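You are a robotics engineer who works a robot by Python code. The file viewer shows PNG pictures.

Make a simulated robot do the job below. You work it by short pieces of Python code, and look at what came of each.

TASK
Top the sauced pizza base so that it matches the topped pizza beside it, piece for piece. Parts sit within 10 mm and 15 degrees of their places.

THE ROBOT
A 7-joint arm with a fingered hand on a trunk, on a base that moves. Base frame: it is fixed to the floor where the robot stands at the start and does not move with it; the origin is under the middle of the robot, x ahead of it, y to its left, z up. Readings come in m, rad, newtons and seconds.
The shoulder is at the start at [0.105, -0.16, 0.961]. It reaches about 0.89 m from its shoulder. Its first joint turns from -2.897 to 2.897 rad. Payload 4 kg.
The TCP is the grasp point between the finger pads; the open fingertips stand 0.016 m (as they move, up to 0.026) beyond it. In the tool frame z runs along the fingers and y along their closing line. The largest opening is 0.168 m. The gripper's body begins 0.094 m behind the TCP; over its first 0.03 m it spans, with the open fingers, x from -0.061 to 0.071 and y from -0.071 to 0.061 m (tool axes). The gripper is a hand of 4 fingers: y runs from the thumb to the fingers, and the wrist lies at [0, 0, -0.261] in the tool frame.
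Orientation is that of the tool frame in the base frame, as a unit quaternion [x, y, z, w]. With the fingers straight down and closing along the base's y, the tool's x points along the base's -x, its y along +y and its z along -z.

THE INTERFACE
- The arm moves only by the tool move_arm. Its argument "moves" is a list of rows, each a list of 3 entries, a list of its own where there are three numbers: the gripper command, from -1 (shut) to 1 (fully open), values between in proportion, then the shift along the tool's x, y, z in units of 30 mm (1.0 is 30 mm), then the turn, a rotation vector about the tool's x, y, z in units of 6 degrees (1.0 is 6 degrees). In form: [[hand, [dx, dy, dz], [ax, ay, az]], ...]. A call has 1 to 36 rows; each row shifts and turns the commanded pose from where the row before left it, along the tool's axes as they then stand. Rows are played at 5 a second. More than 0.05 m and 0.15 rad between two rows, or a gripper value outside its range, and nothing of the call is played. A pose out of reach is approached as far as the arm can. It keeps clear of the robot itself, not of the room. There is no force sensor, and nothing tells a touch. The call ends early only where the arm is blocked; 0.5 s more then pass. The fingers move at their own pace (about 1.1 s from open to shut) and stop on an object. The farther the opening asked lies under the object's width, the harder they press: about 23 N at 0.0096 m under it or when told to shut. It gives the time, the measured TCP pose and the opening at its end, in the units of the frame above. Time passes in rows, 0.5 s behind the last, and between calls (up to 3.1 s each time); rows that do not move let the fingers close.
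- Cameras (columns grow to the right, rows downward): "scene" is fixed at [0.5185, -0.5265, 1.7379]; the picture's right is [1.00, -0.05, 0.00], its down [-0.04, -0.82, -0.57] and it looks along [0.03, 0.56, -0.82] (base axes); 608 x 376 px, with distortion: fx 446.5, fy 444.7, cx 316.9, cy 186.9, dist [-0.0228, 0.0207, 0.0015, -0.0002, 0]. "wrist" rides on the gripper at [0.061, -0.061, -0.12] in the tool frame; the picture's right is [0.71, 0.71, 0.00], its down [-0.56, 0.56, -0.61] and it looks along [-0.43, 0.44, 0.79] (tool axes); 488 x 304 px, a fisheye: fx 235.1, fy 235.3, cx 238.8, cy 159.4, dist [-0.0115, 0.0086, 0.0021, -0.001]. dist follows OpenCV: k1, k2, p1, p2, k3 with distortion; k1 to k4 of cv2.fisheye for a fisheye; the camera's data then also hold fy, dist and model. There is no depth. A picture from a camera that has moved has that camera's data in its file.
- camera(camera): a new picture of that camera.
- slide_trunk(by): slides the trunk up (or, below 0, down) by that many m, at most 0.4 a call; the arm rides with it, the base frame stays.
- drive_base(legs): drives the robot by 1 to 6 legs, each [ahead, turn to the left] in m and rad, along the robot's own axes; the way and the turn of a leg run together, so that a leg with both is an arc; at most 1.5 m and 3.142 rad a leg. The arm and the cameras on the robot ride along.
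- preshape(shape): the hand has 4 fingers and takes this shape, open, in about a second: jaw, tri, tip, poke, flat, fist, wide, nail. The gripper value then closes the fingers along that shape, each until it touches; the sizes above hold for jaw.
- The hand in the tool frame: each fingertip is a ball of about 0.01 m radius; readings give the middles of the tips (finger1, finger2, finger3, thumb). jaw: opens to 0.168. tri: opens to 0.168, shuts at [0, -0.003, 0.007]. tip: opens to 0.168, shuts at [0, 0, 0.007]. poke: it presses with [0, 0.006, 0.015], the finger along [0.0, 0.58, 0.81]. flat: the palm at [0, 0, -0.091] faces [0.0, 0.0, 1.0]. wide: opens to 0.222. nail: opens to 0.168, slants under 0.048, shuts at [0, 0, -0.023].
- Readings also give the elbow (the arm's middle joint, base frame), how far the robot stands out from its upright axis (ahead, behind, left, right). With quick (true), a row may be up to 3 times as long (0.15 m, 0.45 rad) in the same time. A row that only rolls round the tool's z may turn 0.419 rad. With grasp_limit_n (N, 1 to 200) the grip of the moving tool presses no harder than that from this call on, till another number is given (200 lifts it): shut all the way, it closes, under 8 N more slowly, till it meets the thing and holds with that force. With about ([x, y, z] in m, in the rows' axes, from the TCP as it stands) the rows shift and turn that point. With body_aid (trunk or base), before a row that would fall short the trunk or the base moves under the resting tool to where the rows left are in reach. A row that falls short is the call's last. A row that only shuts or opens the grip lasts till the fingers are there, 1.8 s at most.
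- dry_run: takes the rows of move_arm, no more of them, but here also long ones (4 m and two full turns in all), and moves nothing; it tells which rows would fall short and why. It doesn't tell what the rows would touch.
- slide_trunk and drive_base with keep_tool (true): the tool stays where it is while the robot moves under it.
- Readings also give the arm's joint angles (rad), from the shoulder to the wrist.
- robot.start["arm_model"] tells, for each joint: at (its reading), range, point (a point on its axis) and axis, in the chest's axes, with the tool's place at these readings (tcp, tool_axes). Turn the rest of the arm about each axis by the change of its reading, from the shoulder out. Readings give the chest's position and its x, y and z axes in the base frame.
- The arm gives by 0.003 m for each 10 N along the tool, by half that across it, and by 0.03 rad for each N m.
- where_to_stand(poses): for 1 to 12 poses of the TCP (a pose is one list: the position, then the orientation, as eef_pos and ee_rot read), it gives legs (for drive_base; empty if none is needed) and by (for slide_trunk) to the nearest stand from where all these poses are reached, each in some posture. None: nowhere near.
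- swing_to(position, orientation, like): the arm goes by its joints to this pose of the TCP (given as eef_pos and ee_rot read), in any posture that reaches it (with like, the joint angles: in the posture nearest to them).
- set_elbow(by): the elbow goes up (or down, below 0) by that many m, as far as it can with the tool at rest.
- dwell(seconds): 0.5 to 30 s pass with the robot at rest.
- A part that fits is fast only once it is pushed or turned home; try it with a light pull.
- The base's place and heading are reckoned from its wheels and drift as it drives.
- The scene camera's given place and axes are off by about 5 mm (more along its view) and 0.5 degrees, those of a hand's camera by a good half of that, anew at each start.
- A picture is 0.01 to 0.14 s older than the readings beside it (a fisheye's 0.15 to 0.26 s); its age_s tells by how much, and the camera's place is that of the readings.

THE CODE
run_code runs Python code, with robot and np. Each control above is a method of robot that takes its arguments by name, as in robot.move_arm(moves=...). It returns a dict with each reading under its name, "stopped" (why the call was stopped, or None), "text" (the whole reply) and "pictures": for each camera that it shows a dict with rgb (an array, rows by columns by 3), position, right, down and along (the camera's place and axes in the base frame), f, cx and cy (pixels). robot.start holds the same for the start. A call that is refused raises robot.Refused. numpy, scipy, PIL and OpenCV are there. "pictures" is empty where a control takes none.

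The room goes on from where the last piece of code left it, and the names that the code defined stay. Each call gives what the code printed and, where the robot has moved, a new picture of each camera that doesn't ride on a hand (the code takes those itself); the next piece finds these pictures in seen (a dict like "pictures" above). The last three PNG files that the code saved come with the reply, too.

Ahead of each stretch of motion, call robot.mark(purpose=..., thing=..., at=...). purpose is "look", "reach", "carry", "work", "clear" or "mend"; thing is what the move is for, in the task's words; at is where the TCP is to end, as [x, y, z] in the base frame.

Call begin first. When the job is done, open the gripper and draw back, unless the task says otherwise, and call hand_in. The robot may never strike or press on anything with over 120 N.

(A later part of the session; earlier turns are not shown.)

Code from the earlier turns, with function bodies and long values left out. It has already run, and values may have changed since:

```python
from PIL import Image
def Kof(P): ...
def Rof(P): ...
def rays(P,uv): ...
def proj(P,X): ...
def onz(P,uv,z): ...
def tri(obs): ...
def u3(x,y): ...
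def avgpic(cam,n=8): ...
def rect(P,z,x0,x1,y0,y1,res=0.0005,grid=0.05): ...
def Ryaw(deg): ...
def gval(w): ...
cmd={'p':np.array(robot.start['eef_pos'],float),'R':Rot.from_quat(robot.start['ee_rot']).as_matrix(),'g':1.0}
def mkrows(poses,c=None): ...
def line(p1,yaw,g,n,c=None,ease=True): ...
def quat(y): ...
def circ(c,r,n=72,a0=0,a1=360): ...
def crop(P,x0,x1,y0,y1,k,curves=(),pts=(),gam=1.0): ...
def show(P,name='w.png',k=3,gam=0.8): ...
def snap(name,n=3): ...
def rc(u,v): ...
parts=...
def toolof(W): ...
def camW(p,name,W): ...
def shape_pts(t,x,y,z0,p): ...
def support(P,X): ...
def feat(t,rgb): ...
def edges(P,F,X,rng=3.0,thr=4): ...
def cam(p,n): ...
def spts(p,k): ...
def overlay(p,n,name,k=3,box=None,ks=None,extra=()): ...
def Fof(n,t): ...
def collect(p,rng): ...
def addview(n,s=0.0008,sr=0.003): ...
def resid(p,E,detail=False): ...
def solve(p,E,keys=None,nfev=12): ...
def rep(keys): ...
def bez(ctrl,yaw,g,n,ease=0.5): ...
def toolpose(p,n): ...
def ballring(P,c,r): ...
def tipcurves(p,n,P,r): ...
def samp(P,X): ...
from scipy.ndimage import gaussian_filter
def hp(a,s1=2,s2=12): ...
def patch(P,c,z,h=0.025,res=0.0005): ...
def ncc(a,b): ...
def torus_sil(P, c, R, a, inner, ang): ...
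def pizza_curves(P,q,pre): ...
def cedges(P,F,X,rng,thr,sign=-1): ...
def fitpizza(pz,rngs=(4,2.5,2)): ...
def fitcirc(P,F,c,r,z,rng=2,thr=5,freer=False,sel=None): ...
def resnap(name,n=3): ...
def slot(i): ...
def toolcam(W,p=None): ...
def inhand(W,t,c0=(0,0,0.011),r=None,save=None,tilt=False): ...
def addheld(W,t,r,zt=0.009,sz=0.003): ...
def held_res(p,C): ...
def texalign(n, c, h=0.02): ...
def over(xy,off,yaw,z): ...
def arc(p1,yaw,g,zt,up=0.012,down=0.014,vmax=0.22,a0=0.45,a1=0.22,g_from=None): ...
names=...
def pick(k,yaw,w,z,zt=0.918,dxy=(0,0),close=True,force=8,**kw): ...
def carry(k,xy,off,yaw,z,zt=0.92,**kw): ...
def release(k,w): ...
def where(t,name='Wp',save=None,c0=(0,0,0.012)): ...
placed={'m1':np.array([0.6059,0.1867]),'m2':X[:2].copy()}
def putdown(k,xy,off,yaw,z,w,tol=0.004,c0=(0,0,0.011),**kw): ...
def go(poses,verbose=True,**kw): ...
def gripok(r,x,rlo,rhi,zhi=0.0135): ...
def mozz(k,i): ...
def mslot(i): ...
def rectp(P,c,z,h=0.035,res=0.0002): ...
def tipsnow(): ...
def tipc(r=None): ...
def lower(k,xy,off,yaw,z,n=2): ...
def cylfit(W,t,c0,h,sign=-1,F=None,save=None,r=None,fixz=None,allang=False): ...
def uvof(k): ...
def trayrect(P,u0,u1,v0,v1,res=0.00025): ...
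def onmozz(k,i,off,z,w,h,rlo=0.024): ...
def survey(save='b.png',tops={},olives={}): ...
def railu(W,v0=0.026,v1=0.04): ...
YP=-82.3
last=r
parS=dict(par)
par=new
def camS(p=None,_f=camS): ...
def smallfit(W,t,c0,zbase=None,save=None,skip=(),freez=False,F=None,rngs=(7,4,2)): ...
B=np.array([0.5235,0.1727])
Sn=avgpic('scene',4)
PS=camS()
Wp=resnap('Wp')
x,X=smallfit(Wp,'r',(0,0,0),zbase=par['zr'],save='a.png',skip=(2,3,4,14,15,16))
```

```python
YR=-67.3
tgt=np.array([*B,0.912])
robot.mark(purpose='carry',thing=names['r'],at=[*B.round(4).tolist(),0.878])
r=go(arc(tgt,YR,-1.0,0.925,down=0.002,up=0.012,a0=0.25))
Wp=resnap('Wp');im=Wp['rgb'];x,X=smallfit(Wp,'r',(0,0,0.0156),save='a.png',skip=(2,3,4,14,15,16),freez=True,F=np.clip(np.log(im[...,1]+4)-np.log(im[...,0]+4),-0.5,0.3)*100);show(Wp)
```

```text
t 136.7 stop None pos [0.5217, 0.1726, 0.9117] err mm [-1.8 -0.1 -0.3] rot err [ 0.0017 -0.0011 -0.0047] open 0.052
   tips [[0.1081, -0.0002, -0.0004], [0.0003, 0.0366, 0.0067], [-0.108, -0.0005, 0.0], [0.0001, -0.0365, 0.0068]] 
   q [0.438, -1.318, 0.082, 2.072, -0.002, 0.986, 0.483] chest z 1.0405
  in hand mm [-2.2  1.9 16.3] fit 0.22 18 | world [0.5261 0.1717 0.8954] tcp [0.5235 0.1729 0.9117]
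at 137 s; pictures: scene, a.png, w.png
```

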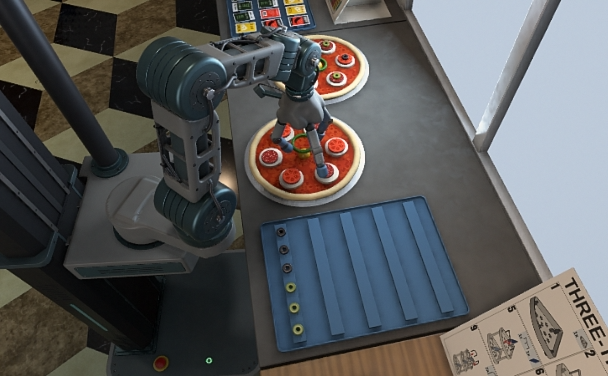

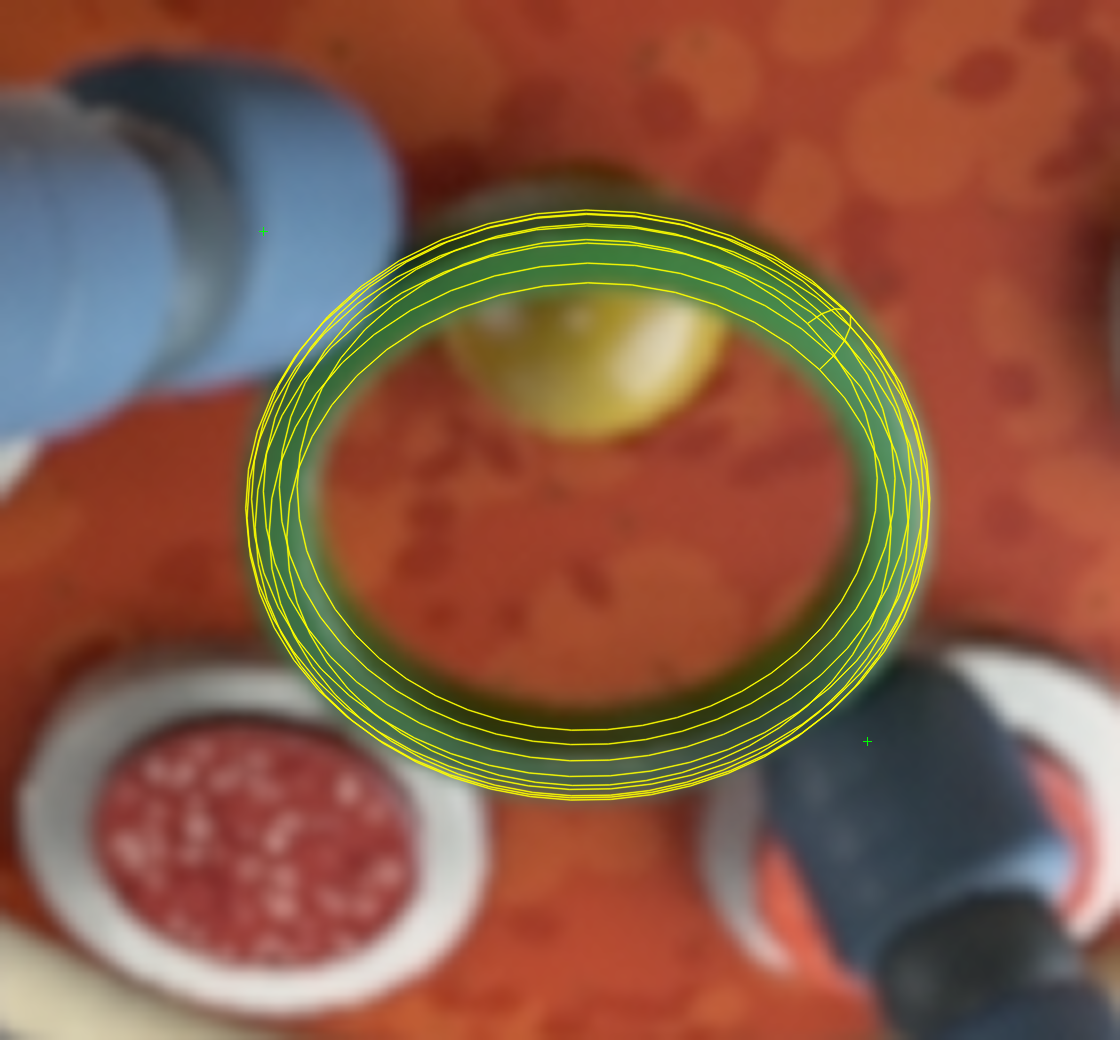

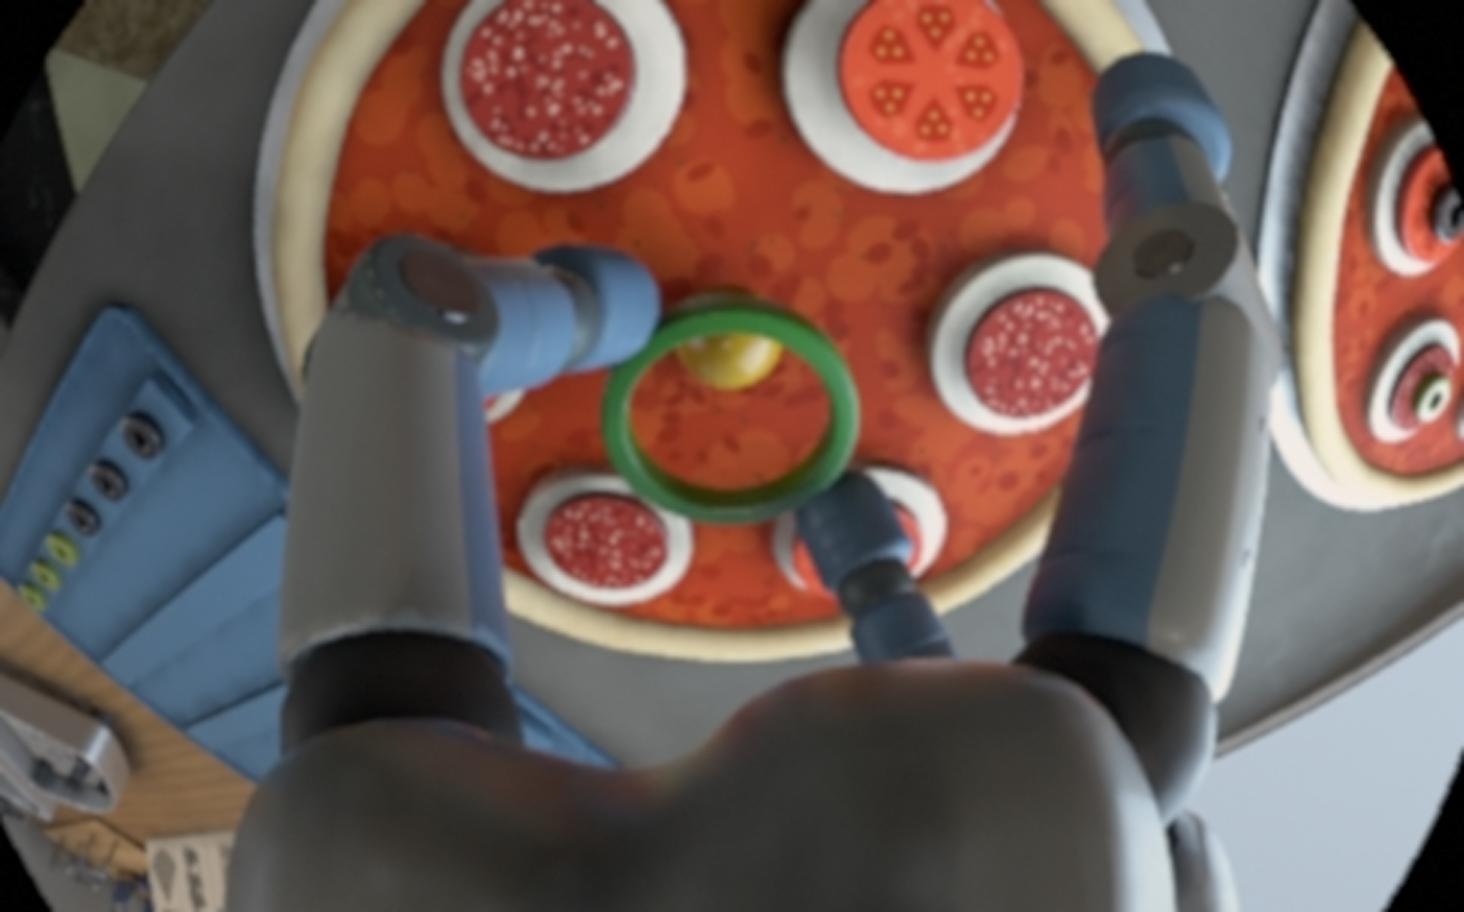

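```python
r=lower('ring',B+[0.0003,-0.0003],(-0.0003,0),-72,0.8783,n=4)
if r['stopped'] is None and abs(r['eef_pos'][2]-0.8783)<0.003:
    r=release('ring',0.064)
```

```text
t 137.9 stop None pos [0.5237, 0.1716, 0.8782] err mm [-0.  -1.1 -0.1] rot err [ 0.0016 -0.0012 -0.0076] open 0.052
   tips [[0.1081, -0.0002, -0.0004], [0.0003, 0.0366, 0.0067], [-0.108, -0.0005, 0.0], [0.0001, -0.0365, 0.0068]] 
   q [0.435, -1.309, 0.148, 2.119, -0.002, 0.874, 0.565] chest z 1.0405
t 139.2 stop None pos [0.5238, 0.1716, 0.8783] err mm [ 0.1 -1.1  0. ] rot err [ 0.0016 -0.0012 -0.0076] open 0.0631
   tips [[0.1219, -0.0008, -0.0105], [-0.0004, 0.0417, 0.0072], [-0.1222, 0.0006, -0.0108], [0.0, -0.0416, 0.007]] 
   q [0.435, -1.309, 0.147, 2.119, -0.002, 0.874, 0.564] chest z 1.0405
at 139 s; pictures: scene
```

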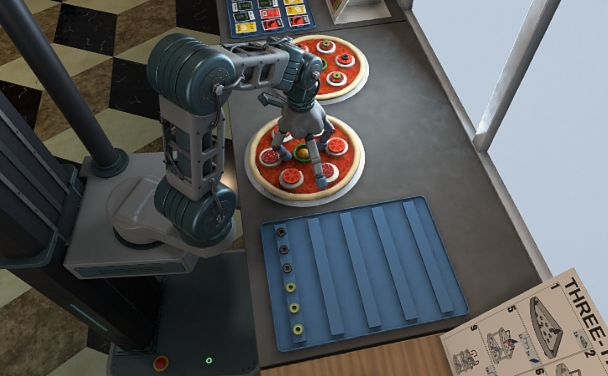

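```python
Wp=resnap('Wp');show(Wp);print(tipsnow())
Image.fromarray(rect(camW(par,'none',Wp),0.861,0.43,0.62,0.08,0.27,0.0002)).save('a.png')
```

```text
[[ 122.3    0.1  -10.7]
 [  -0.4   41.2    7.3]
 [-122.5   -0.6  -10.7]
 [   0.2  -41.7    7.3]]
at 139 s; pictures: scene, w.png, a.png
```

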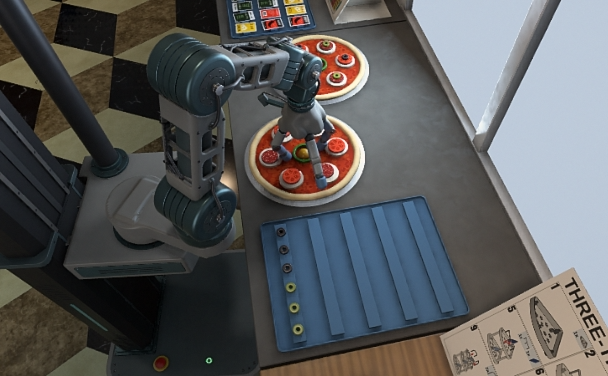

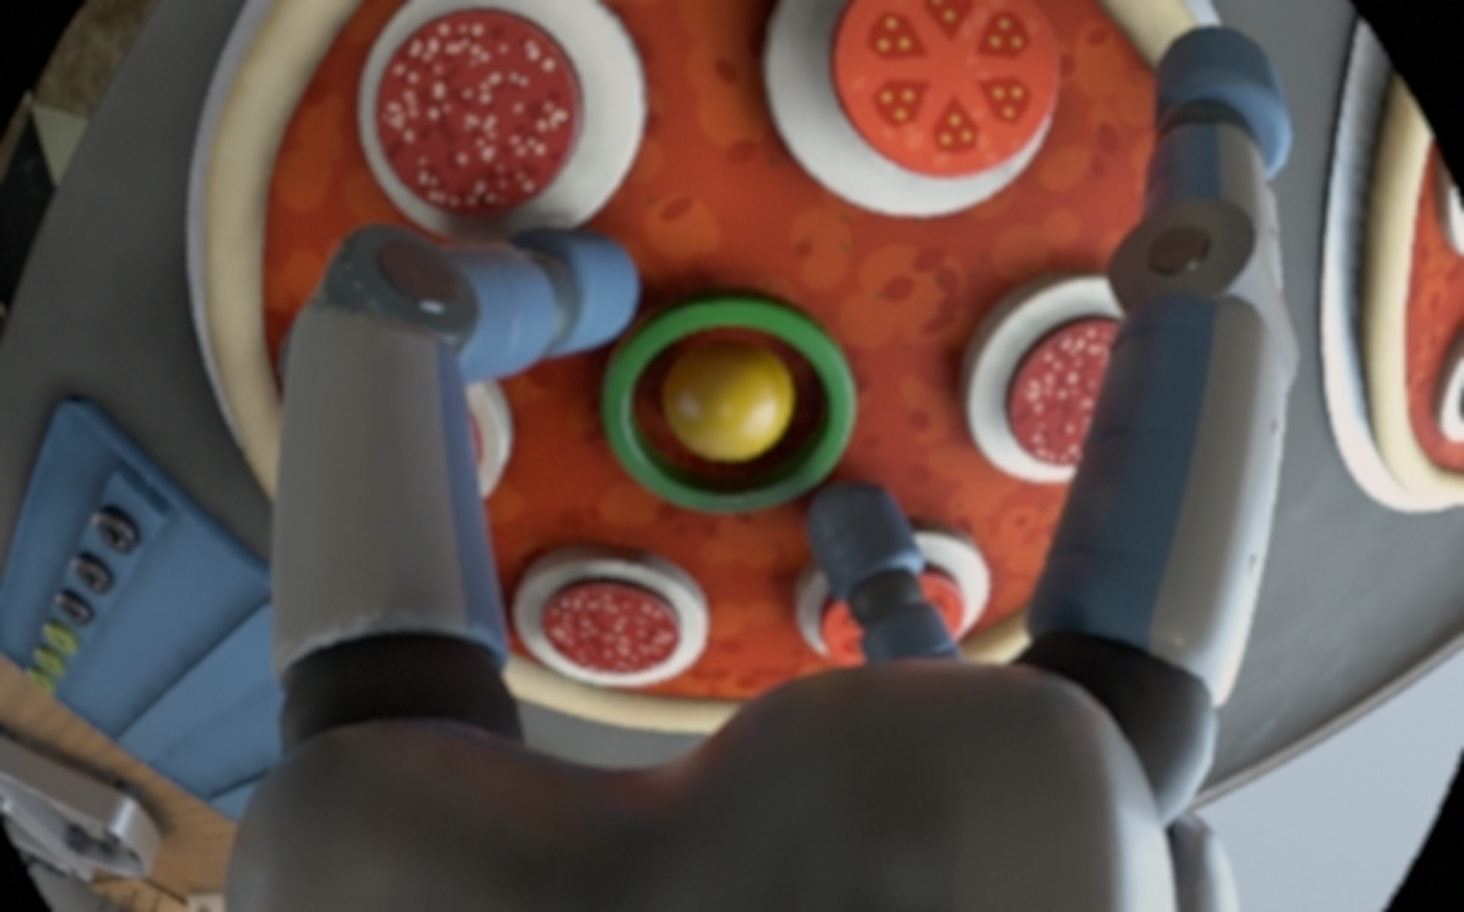

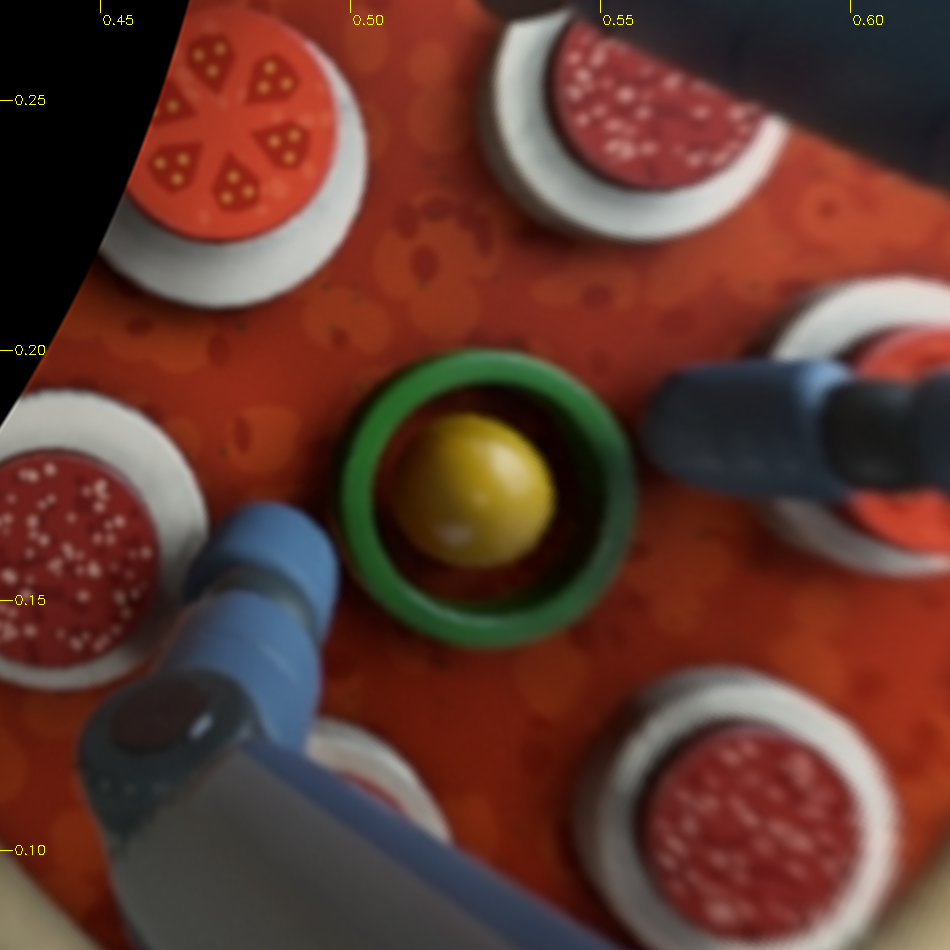

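```python
r=pick('k1',YP,0.036,0.8742,force=4,zt=0.922,dxy=(0.0003,0.001),up=0.016,close=False)
Wp=resnap('Wp');x,X=smallfit(Wp,'k',(0,0,0),zbase=par['zr'],save='a.png');print(par['k1x'],par['k1y'])
```

```text
k1 rows 10
t 141.7 stop None pos [0.4618, -0.0449, 0.8746] err mm [-2.3  0.6  0.4] rot err [ 0.0015 -0.0013  0.0001] open 0.0374
   tips [[0.1185, 0.0001, -0.009], [0.0001, 0.0239, 0.0047], [-0.1191, 0.0004, -0.0093], [-0.0001, -0.0262, 0.0061]] 
   q [1.098, -1.541, -0.11, 2.436, -0.002, 0.813, 0.307] chest z 1.0404
  in hand mm [-1.1  1.7 17.6] fit 0.57 24 | world [ 0.4649 -0.0454  0.857 ] tcp [ 0.4631 -0.0446  0.8746]
0.4637669732793194 -0.046525752349524906
at 142 s; pictures: scene, a.png
```

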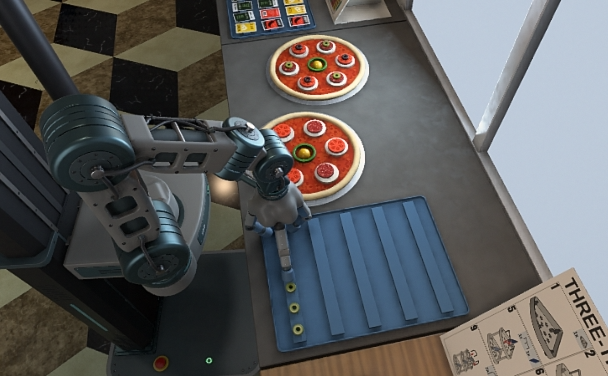

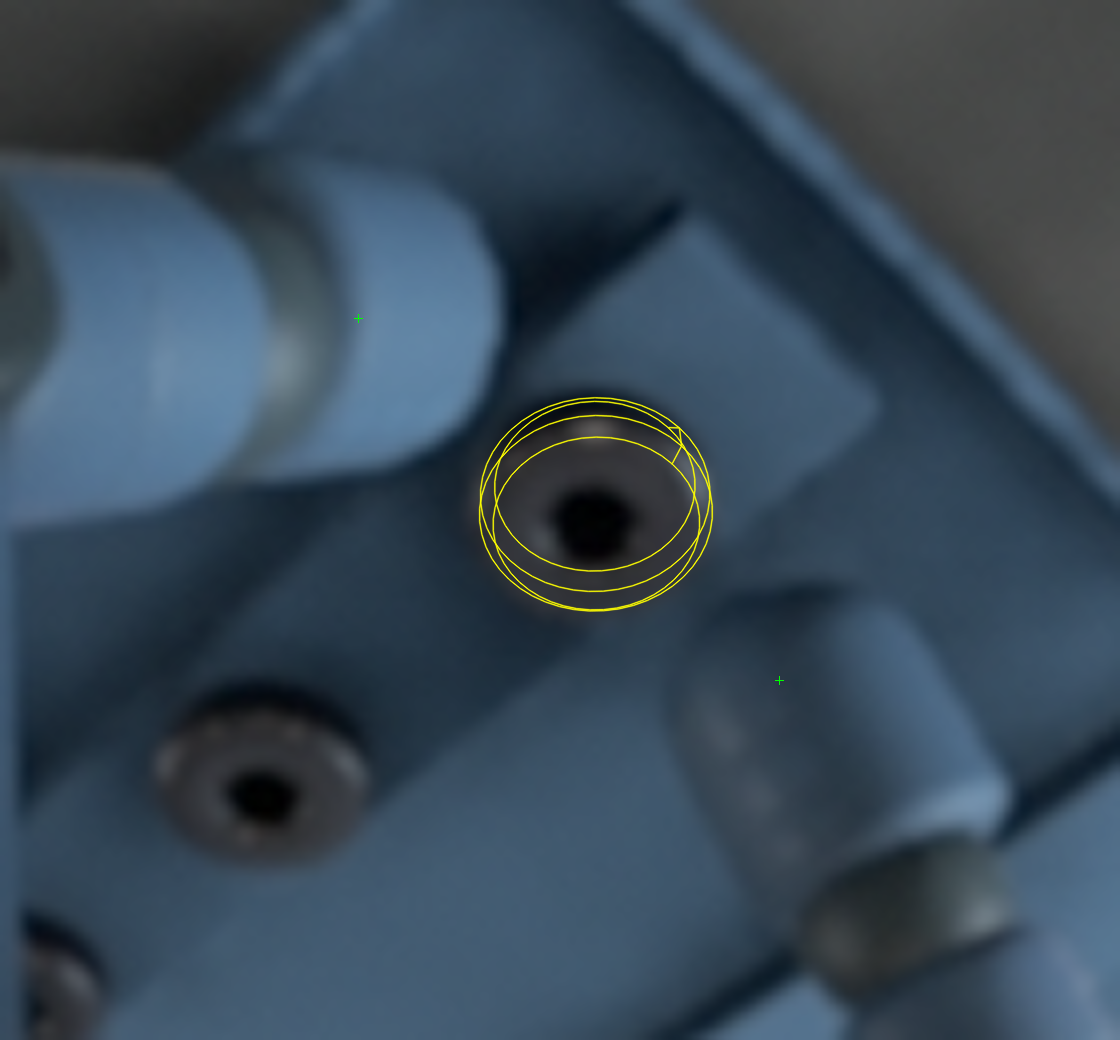

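```python
b=cmd['p']+cmd['R']@np.array([-0.0006,0.0012,0])+[0,0,-0.0008];R=cmd['R']
robot.mark(purpose='reach',thing=names['k'],at=b.round(4).tolist())
r=go([(b,R,cmd['g']),(b,R,-1.0)],grasp_limit_n=3)
Wp=resnap('Wp');x,X=smallfit(Wp,'k',(0,0,0),zbase=par['zr'],save='a.png',skip=(2,3,4,14,15,16))
```

```text
t 143.4 stop None pos [0.4629, -0.0468, 0.874] err mm [-2.4 -0.8  0.6] rot err [ 0.003  -0.0026  0.0001] open 0.0161
   tips [[0.119, 0.0004, -0.0073], [-0.0003, 0.0192, 0.0069], [-0.1182, 0.0001, -0.0075], [0.0, -0.0161, 0.0075]] 
   q [1.096, -1.536, -0.105, 2.435, -0.002, 0.81, 0.302] chest z 1.0404
  in hand mm [-4.   1.4 17.5] fit 0.19 10 | world [ 0.4659 -0.0491  0.857 ] tcp [ 0.464  -0.0453  0.8745]
at 143 s; pictures: scene, a.png
```

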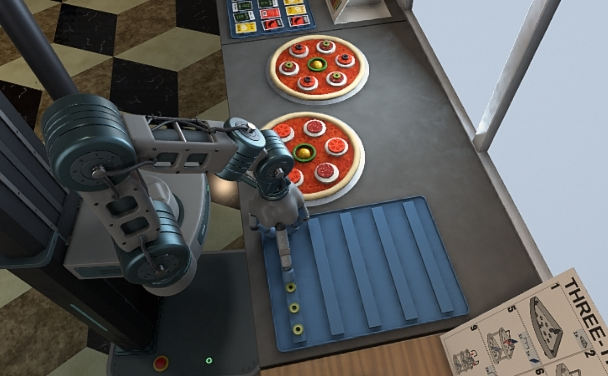

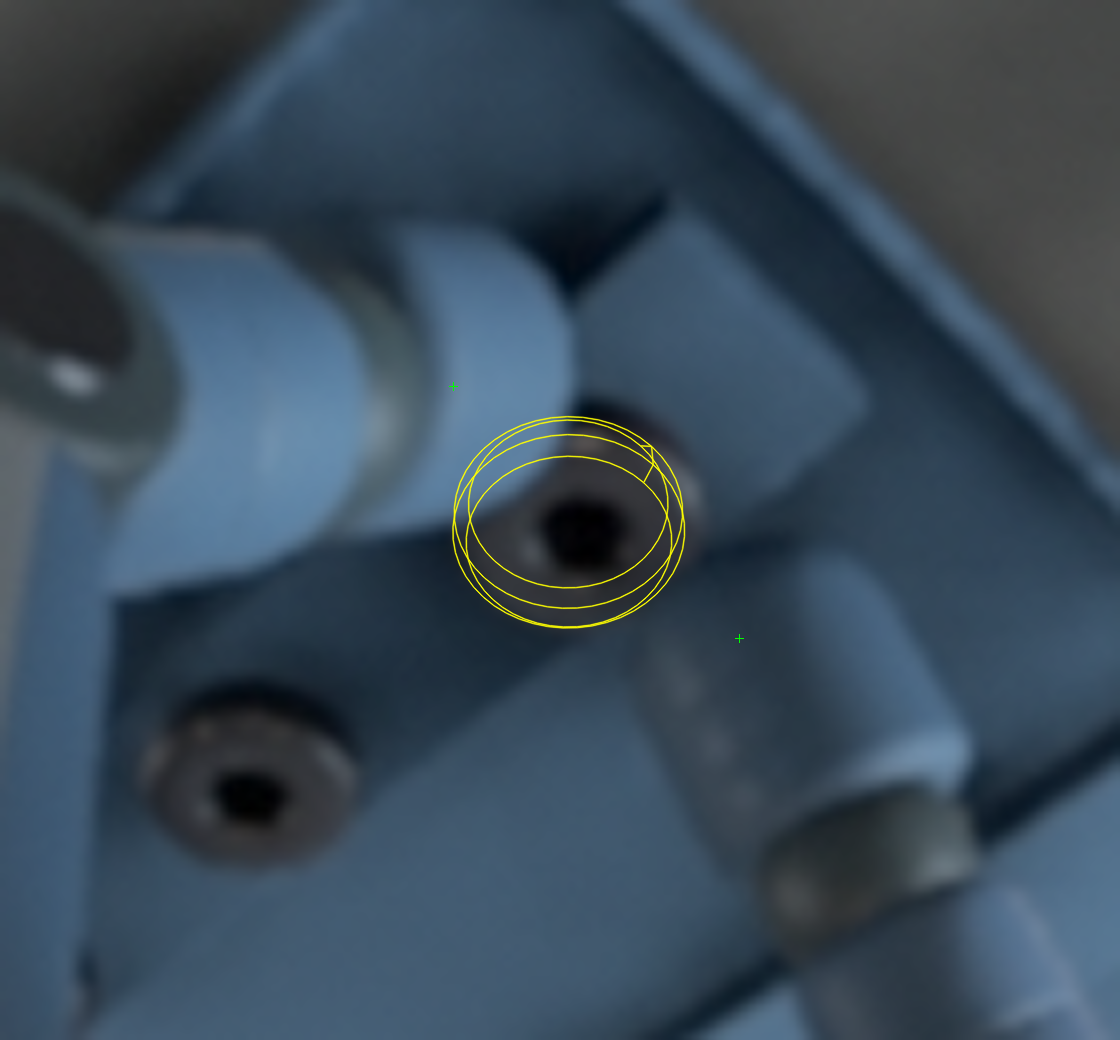

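```python
robot.mark(purpose='carry',thing=names['k'],at=[*slot(2).round(4).tolist(),0.89])
p=cmd['p'].copy()
r=go([(p+[0,0,dz],cmd['R'],-1.0) for dz in (0.001,0.005,0.014)])
def holefit(W,c0=(0,0),ztop=0.0113,save='a.png',rad=7):
    """centre of the olive's dark hole, on the plane of its top face (tool axes)"""
    P=toolcam(W);u=proj(P,[c0[0],c0[1],ztop])[0];G=gaussian_filter(np.asarray(W['rgb'],float).mean(2),1.0)
    yy,xx=np.mgrid[:G.shape[0],:G.shape[1]];m=(xx-u[0])**2+(yy-u[1])**2<rad**2
    j=np.unravel_index(np.argmin(np.where(m,G,1e9)),G.shape);u=np.array([j[1],j[0]],float)
    for _ in range(4):
        d=np.hypot(xx-u[0],yy-u[1]);lo=G[d<2].min();hi=np.median(G[(d>6.5)&(d<8.5)]);w=np.clip((lo+hi)/2-G,0,None)*(d<7)
        u=np.array([(w*xx).sum(),(w*yy).sum()])/w.sum()
    x=onz(P,u,ztop)[0];tp,Rt=toolof(W)
    if save: Image.fromarray(crop(P,170,310,75,205,8,[(circ(x,0.01),(255,255,0))],pts=[(np.array(last['fingertips'])[[1,3]]+[0,0,0.0045],(0,255,0)),(x,(255,0,0))],gam=0.6)).save(save)
    print('  hole in hand mm',(x*1000).round(1),'world',(tp+Rt@x).round(4));return x,tp+Rt@x
Wp=resnap('Wp');x,X=holefit(Wp)
```

```text
t 144.4 stop None pos [0.4651, -0.0468, 0.8876] err mm [-0.2 -0.8  0.2] rot err [ 0.003  -0.0026  0.0001] open 0.016
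   tips [[0.1119, -0.0002, -0.0028], [-0.0003, 0.0192, 0.0069], [-0.1169, -0.0004, -0.0072], [0.0, -0.0161, 0.0075]] 
   q [1.096, -1.531, -0.134, 2.409, -0.002, 0.866, 0.3] chest z 1.0404
  hole in hand mm [-3.4  3.4 11.3] world [ 0.4698 -0.0483  0.8755]
at 144 s; pictures: scene, a.png
```

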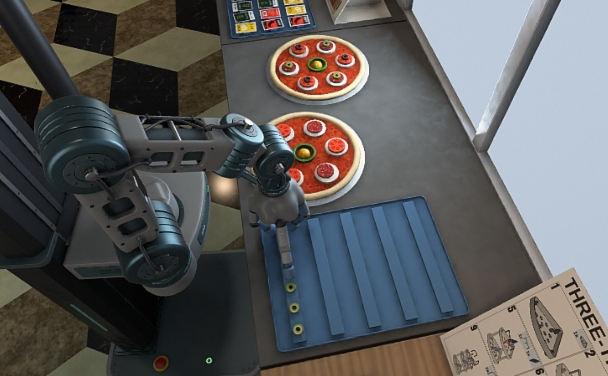

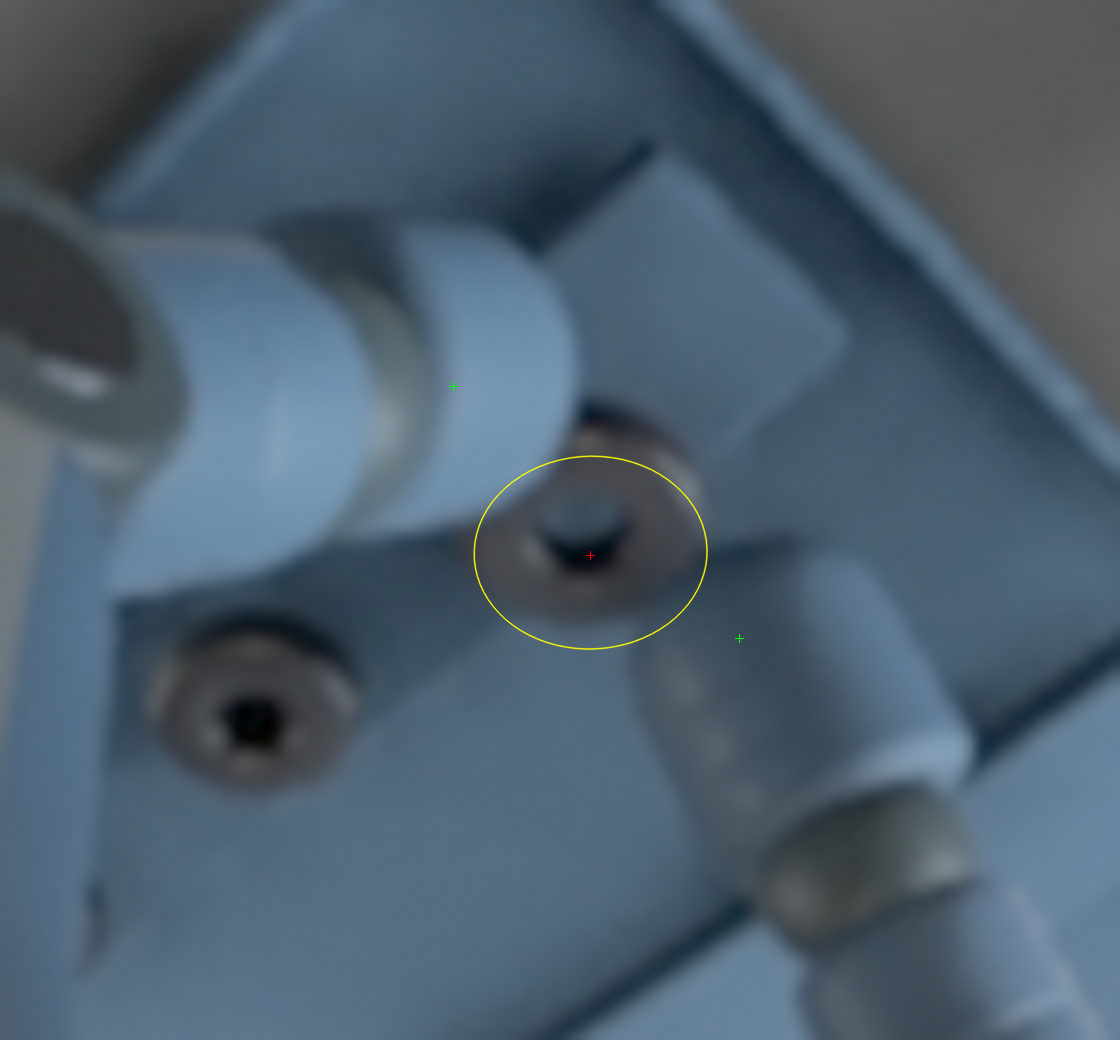

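```python
_,sv=survey(tops={0:'t',4:'t',2:'t',1:'s',3:'s',5:'s'})
```

```text
noise 1.0823192055369262
slot 0 mozz [0.3 2. ] fit 0.02/72 | t [0.  0.3] fit 0.07/24
slot 1 mozz [0.5 1.9] fit 0.01/72 | s [0.  2.5] fit 0.11/24
slot 2 mozz [-0.7  0.2] fit 0.37/66 | t [-1.8  3.9] fit 0.15/12
slot 3 mozz [ 11.7 -11.2] fit 0.59/33 | s [ 8.  -6.3] fit 0.48/7
slot 4 mozz [-2.4 -0.4] fit 0.24/41 | t [-1.3  0.5] fit 0.23/11
slot 5 mozz [ 1.  -0.8] fit 0.00/72 | s [-2.   1.5] fit 0.12/24
at 144 s; pictures: b.png
```

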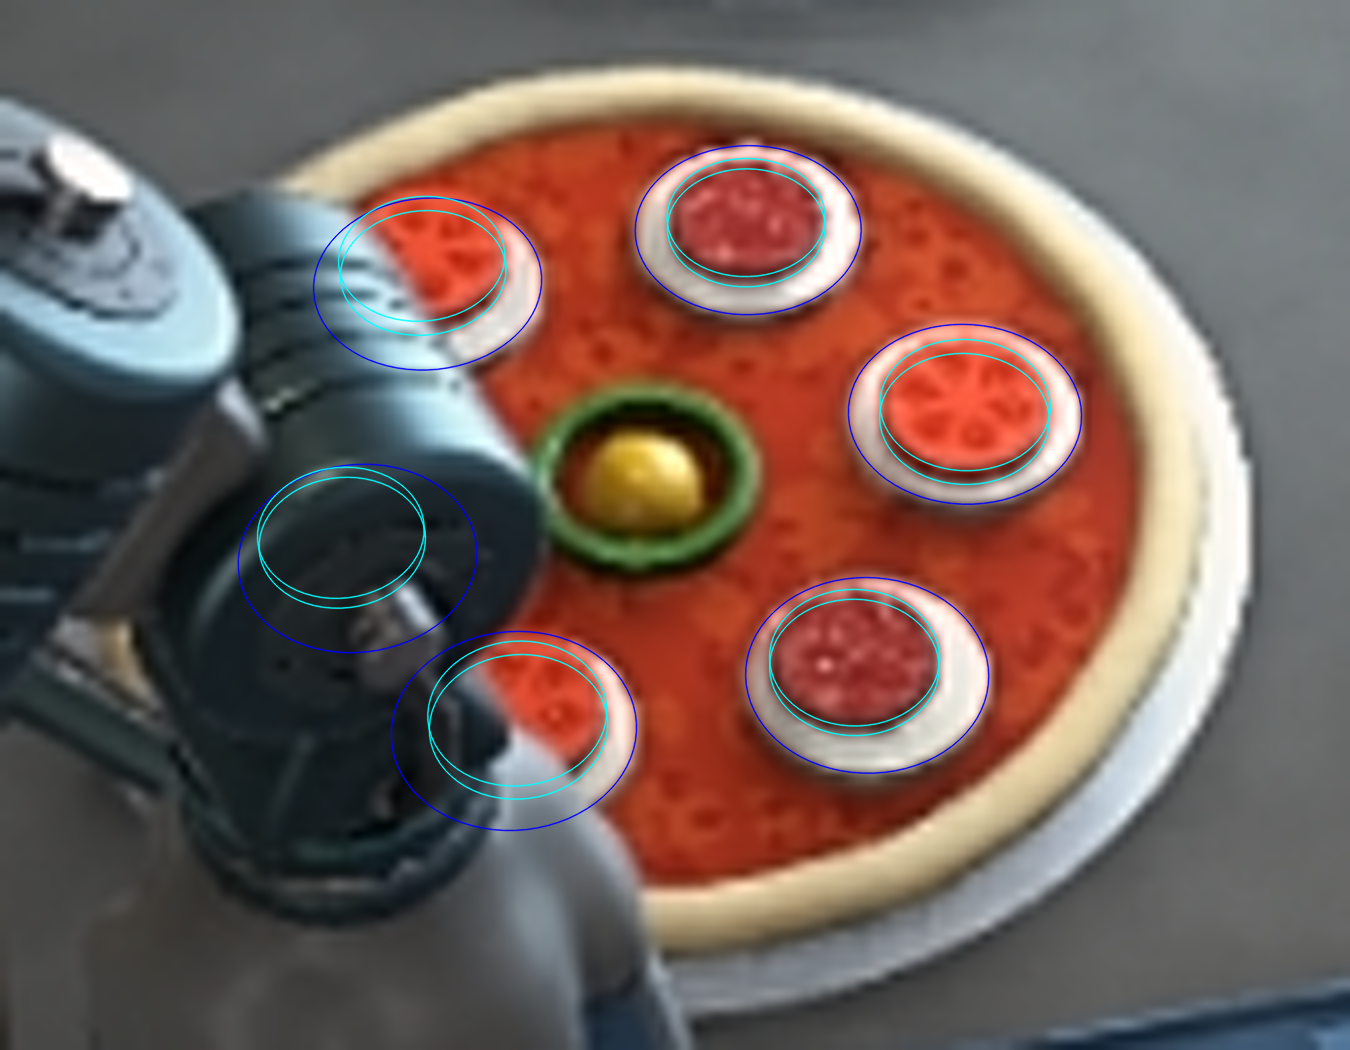

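```python
B=np.array([0.5235,0.1730])
topoff={0:(0,0.3),1:(0,2.5),2:(-1.7,4.2),3:(-1.6,-1.3),4:(-1,0.5),5:(-2,1.5)}
def oslot(i): return slot(i)+0.0006*np.array(topoff[i])
def olivedown(k,i,off,z,slow=False):
    xy=oslot(i);tgt=over(xy,off,YP,z)
    robot.mark(purpose='carry',thing=names[parts[k][0]],at=tgt.round(4).tolist())
    ps=arc(tgt,YP,cmd['g'],0.926,a0=0.25 if slow else 0.4,up=0.012 if slow else 0.005,down=0.012)
    r=go(ps);T=np.array(r['fingertips']);rad=(T[1,1]-T[3,1])/2;print('  pinch radius',rad)
    W=resnap('Wp');Image.fromarray(crop(W,170,310,75,205,8,gam=0.6)).save('b.png')
    if r['stopped'] or rad<0.0158 or abs(r['eef_pos'][2]-z)>0.004: print('HOLD');return False
    release(k,0.029);W=resnap('Wp');tp,_=toolof(W)
    x,X=holefit(W,off,ztop=tp[2]-(0.8745 if parts[k][0]=='k' else 0.873));placed[k]=X[:2];print('  lies off place mm',((X[:2]-slot(i))*1000).round(1));return True
olivedown('k1',2,(-0.002,0.0015),0.8903)
```

```text
t 146.8 stop None pos [0.4705, 0.2437, 0.8922] err mm [0.8 0.7 1.9] rot err [ 0.0015 -0.0013 -0.0014] open 0.0161
   tips [[0.1119, -0.0002, -0.0028], [-0.0003, 0.0192, 0.0069], [-0.1169, -0.0004, -0.0072], [0.0, -0.0161, 0.0075]] 
   q [0.565, -1.686, 0.302, 1.854, 0.0, 0.986, 0.988] chest z 1.0405
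  pinch radius 0.01765
t 148.2 stop None pos [0.4698, 0.2424, 0.8894] err mm [ 0.1 -0.6 -0.9] rot err [0.0013 0.0015 0.0001] open 0.0317
   tips [[0.121, 0.0001, -0.0098], [-0.0002, 0.0245, 0.0051], [-0.1208, -0.0002, -0.0101], [-0.0002, -0.0253, 0.0058]] 
   q [0.569, -1.689, 0.304, 1.861, -0.002, 0.976, 0.988] chest z 1.0402
  hole in hand mm [-4.1  2.3 15. ] world [0.4734 0.2399 0.8745]
  lies off place mm [0.9 1.2]
at 148 s; pictures: scene, b.png, a.png
```

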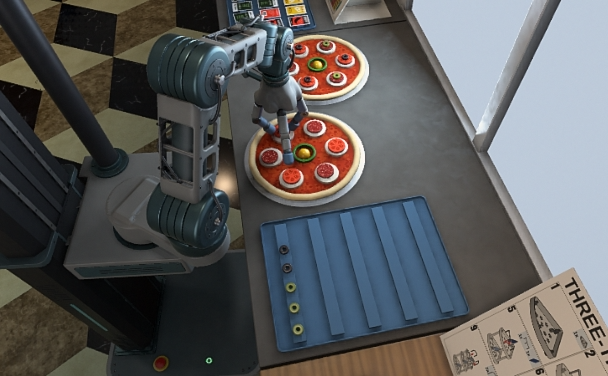

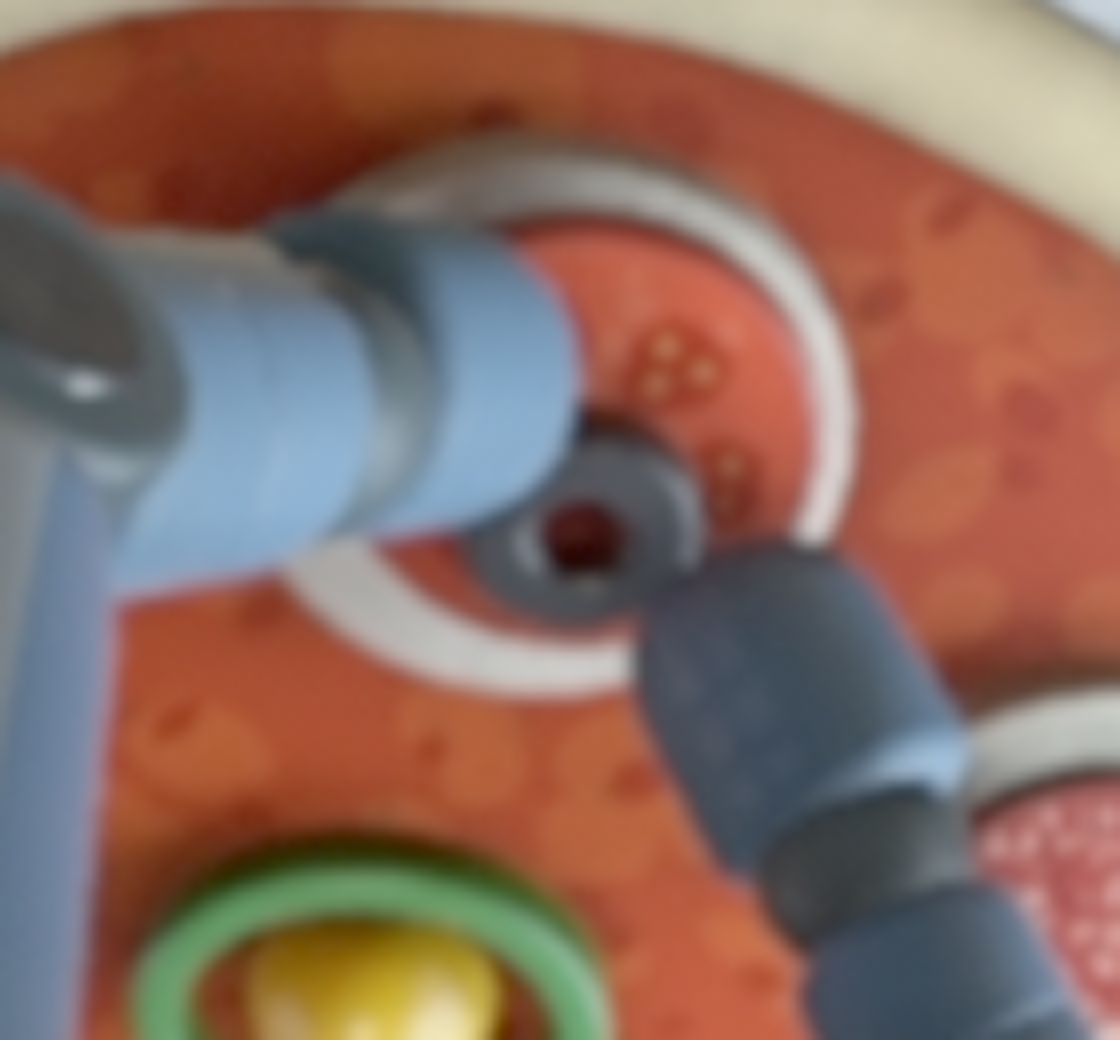

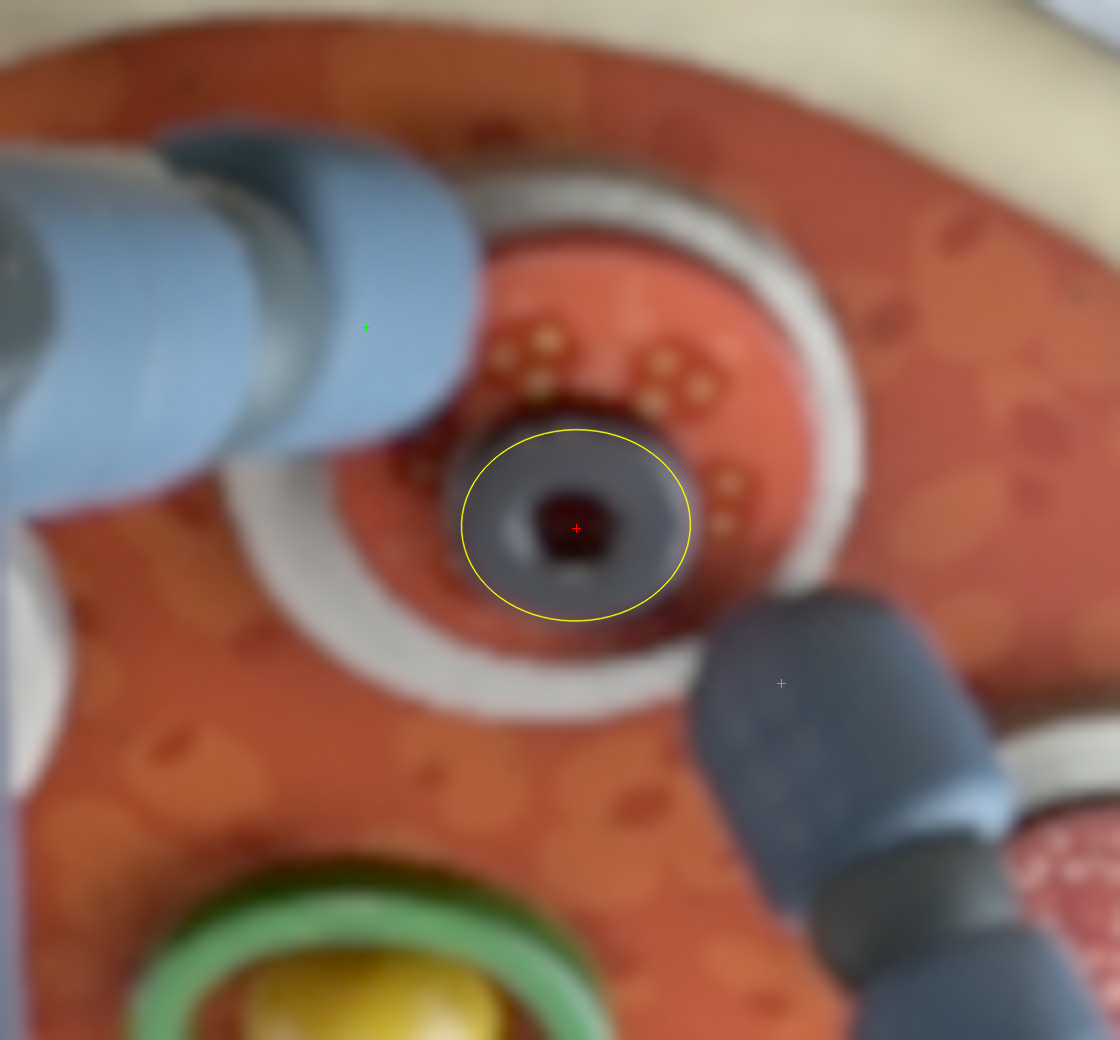

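```python
def olivepick(k,dxy=(0.0014,-0.0005),z=0.8736):
    r=pick(k,YP,0.036,z,force=3,zt=0.924,dxy=dxy,up=0.012)
    T=np.array(r['fingertips']);print('  pinch radius',(T[1,1]-T[3,1])/2,'centre',(T[1,1]+T[3,1])/2)
    W=resnap('Wp');x,X=holefit(W,(0,0),ztop=toolof(W)[0][2]-0.8632);return x,T
x,T=olivepick('k2')
```

```text
k2 rows 14
t 152.5 stop None pos [0.471, -0.0898, 0.873] err mm [ 0.2  0.9 -0.6] rot err [0.0013 0.0015 0.0001] open 0.0189
   tips [[0.1186, -0.0007, -0.0076], [0.0005, 0.0179, 0.0068], [-0.1197, -0.0001, -0.0095], [-0.0003, -0.0187, 0.0063]] 
   q [1.182, -1.442, -0.082, 2.412, -0.002, 0.81, 0.127] chest z 1.0403
  pinch radius 0.0183 centre -0.00040000000000000105
  hole in hand mm [ 0.2 -0.7  9.1] world [ 0.4698 -0.0901  0.8632]
at 153 s; pictures: scene, a.png
```

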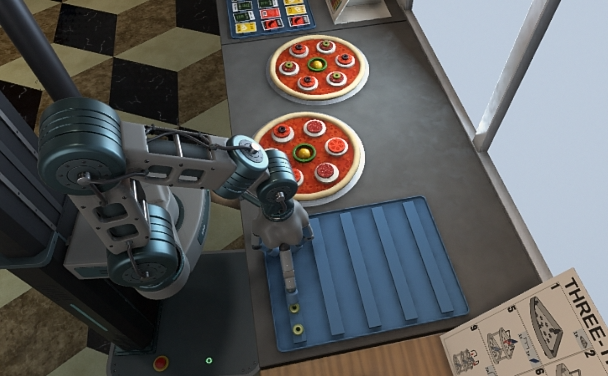

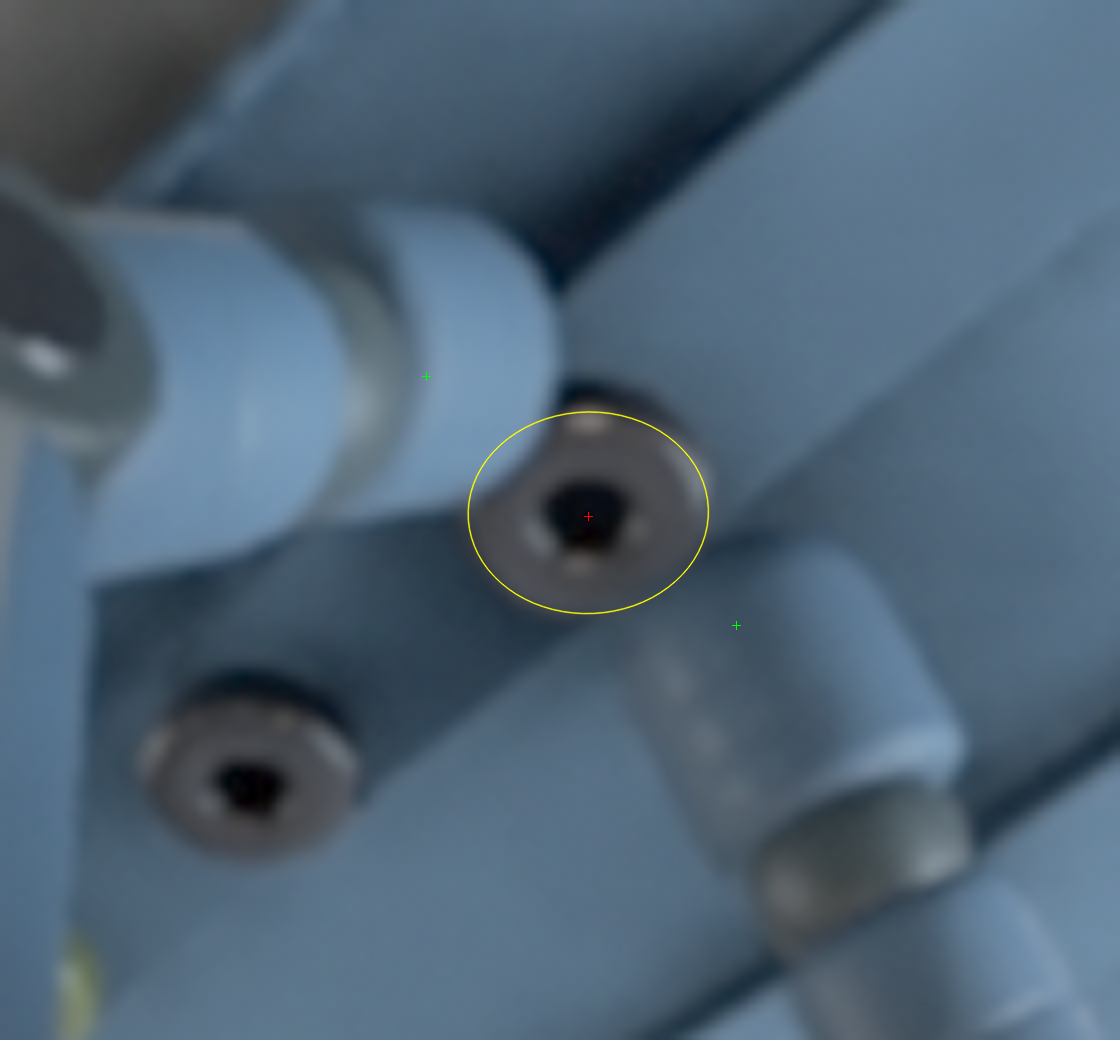

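```python
def olivedown(k,i,off,z):
    xy=oslot(i);tgt=over(xy,off,YP,z)
    robot.mark(purpose='carry',thing=names[parts[k][0]],at=tgt.round(4).tolist())
    ps=[(cmd['p']+[0,0,0.0012],cmd['R'],cmd['g'])]+arc(tgt,YP,cmd['g'],0.926,a0=0.25,up=0.012,down=0.012)
    r=go(ps);T=np.array(r['fingertips']);rad=(T[1,1]-T[3,1])/2;print('  pinch radius',rad)
    if r['stopped'] or rad<0.0158 or abs(r['eef_pos'][2]-z)>0.004:
        W=resnap('Wp');Image.fromarray(crop(W,170,310,75,205,8,gam=0.6)).save('b.png');print('HOLD');return False
    release(k,0.029);W=resnap('Wp');tp,_=toolof(W)
    x,X=holefit(W,off,ztop=tp[2]-(0.8748 if parts[k][0]=='k' else 0.8735),save='b.png');placed[k]=X[:2];print('  lies off place mm',((X[:2]-slot(i))*1000).round(1));return True
if olivedown('k2',0,(0,-0.0004),0.8903): x,T=olivepick('k3')
```

```text
t 155.7 stop None pos [0.6057, 0.1845, 0.8923] err mm [-0.6 -0.   2. ] rot err [ 0.0013  0.0015 -0.0014] open 0.0189
   tips [[0.1159, -0.0004, -0.0061], [0.0005, 0.0179, 0.0068], [-0.1118, -0.0001, -0.0039], [0.0007, -0.0175, 0.0057]] 
   q [0.562, -1.309, 0.414, 1.681, -0.003, 1.047, 0.616] chest z 1.0388
  pinch radius 0.0177
t 156.9 stop None pos [0.6059, 0.1848, 0.8924] err mm [-0.4  0.3  2.1] rot err [ 0.0013  0.0015 -0.0014] open 0.0305
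   tips [[0.1159, -0.0004, -0.0061], [-0.0006, 0.0245, 0.0061], [-0.1118, -0.0001, -0.0039], [0.0001, -0.022, 0.0054]] 
   q [0.562, -1.309, 0.414, 1.681, -0.003, 1.045, 0.616] chest z 1.0387
  hole in hand mm [-1.5  0.5 15.3] world [0.6075 0.1847 0.8748]
  lies off place mm [1.6 0.4]
k3 rows 15
t 161.4 stop None pos [0.4762, -0.1352, 0.8727] err mm [-0.6 -0.6 -0.9] rot err [0.0013 0.0015 0.0001] open 0.0172
   tips [[0.1171, 0.0002, -0.0069], [-0.0001, 0.019, 0.0069], [-0.1197, 0.0007, -0.0077], [0.0001, -0.0165, 0.0075]] 
   q [1.223, -1.311, -0.07, 2.393, -0.002, 0.82, -0.047] chest z 1.0387
  pinch radius 0.017750000000000002 centre 0.0012499999999999994
  hole in hand mm [ 1.1  0.8 10.1] world [ 0.4769 -0.1339  0.8632]
at 161 s; pictures: scene, b.png, a.png
```

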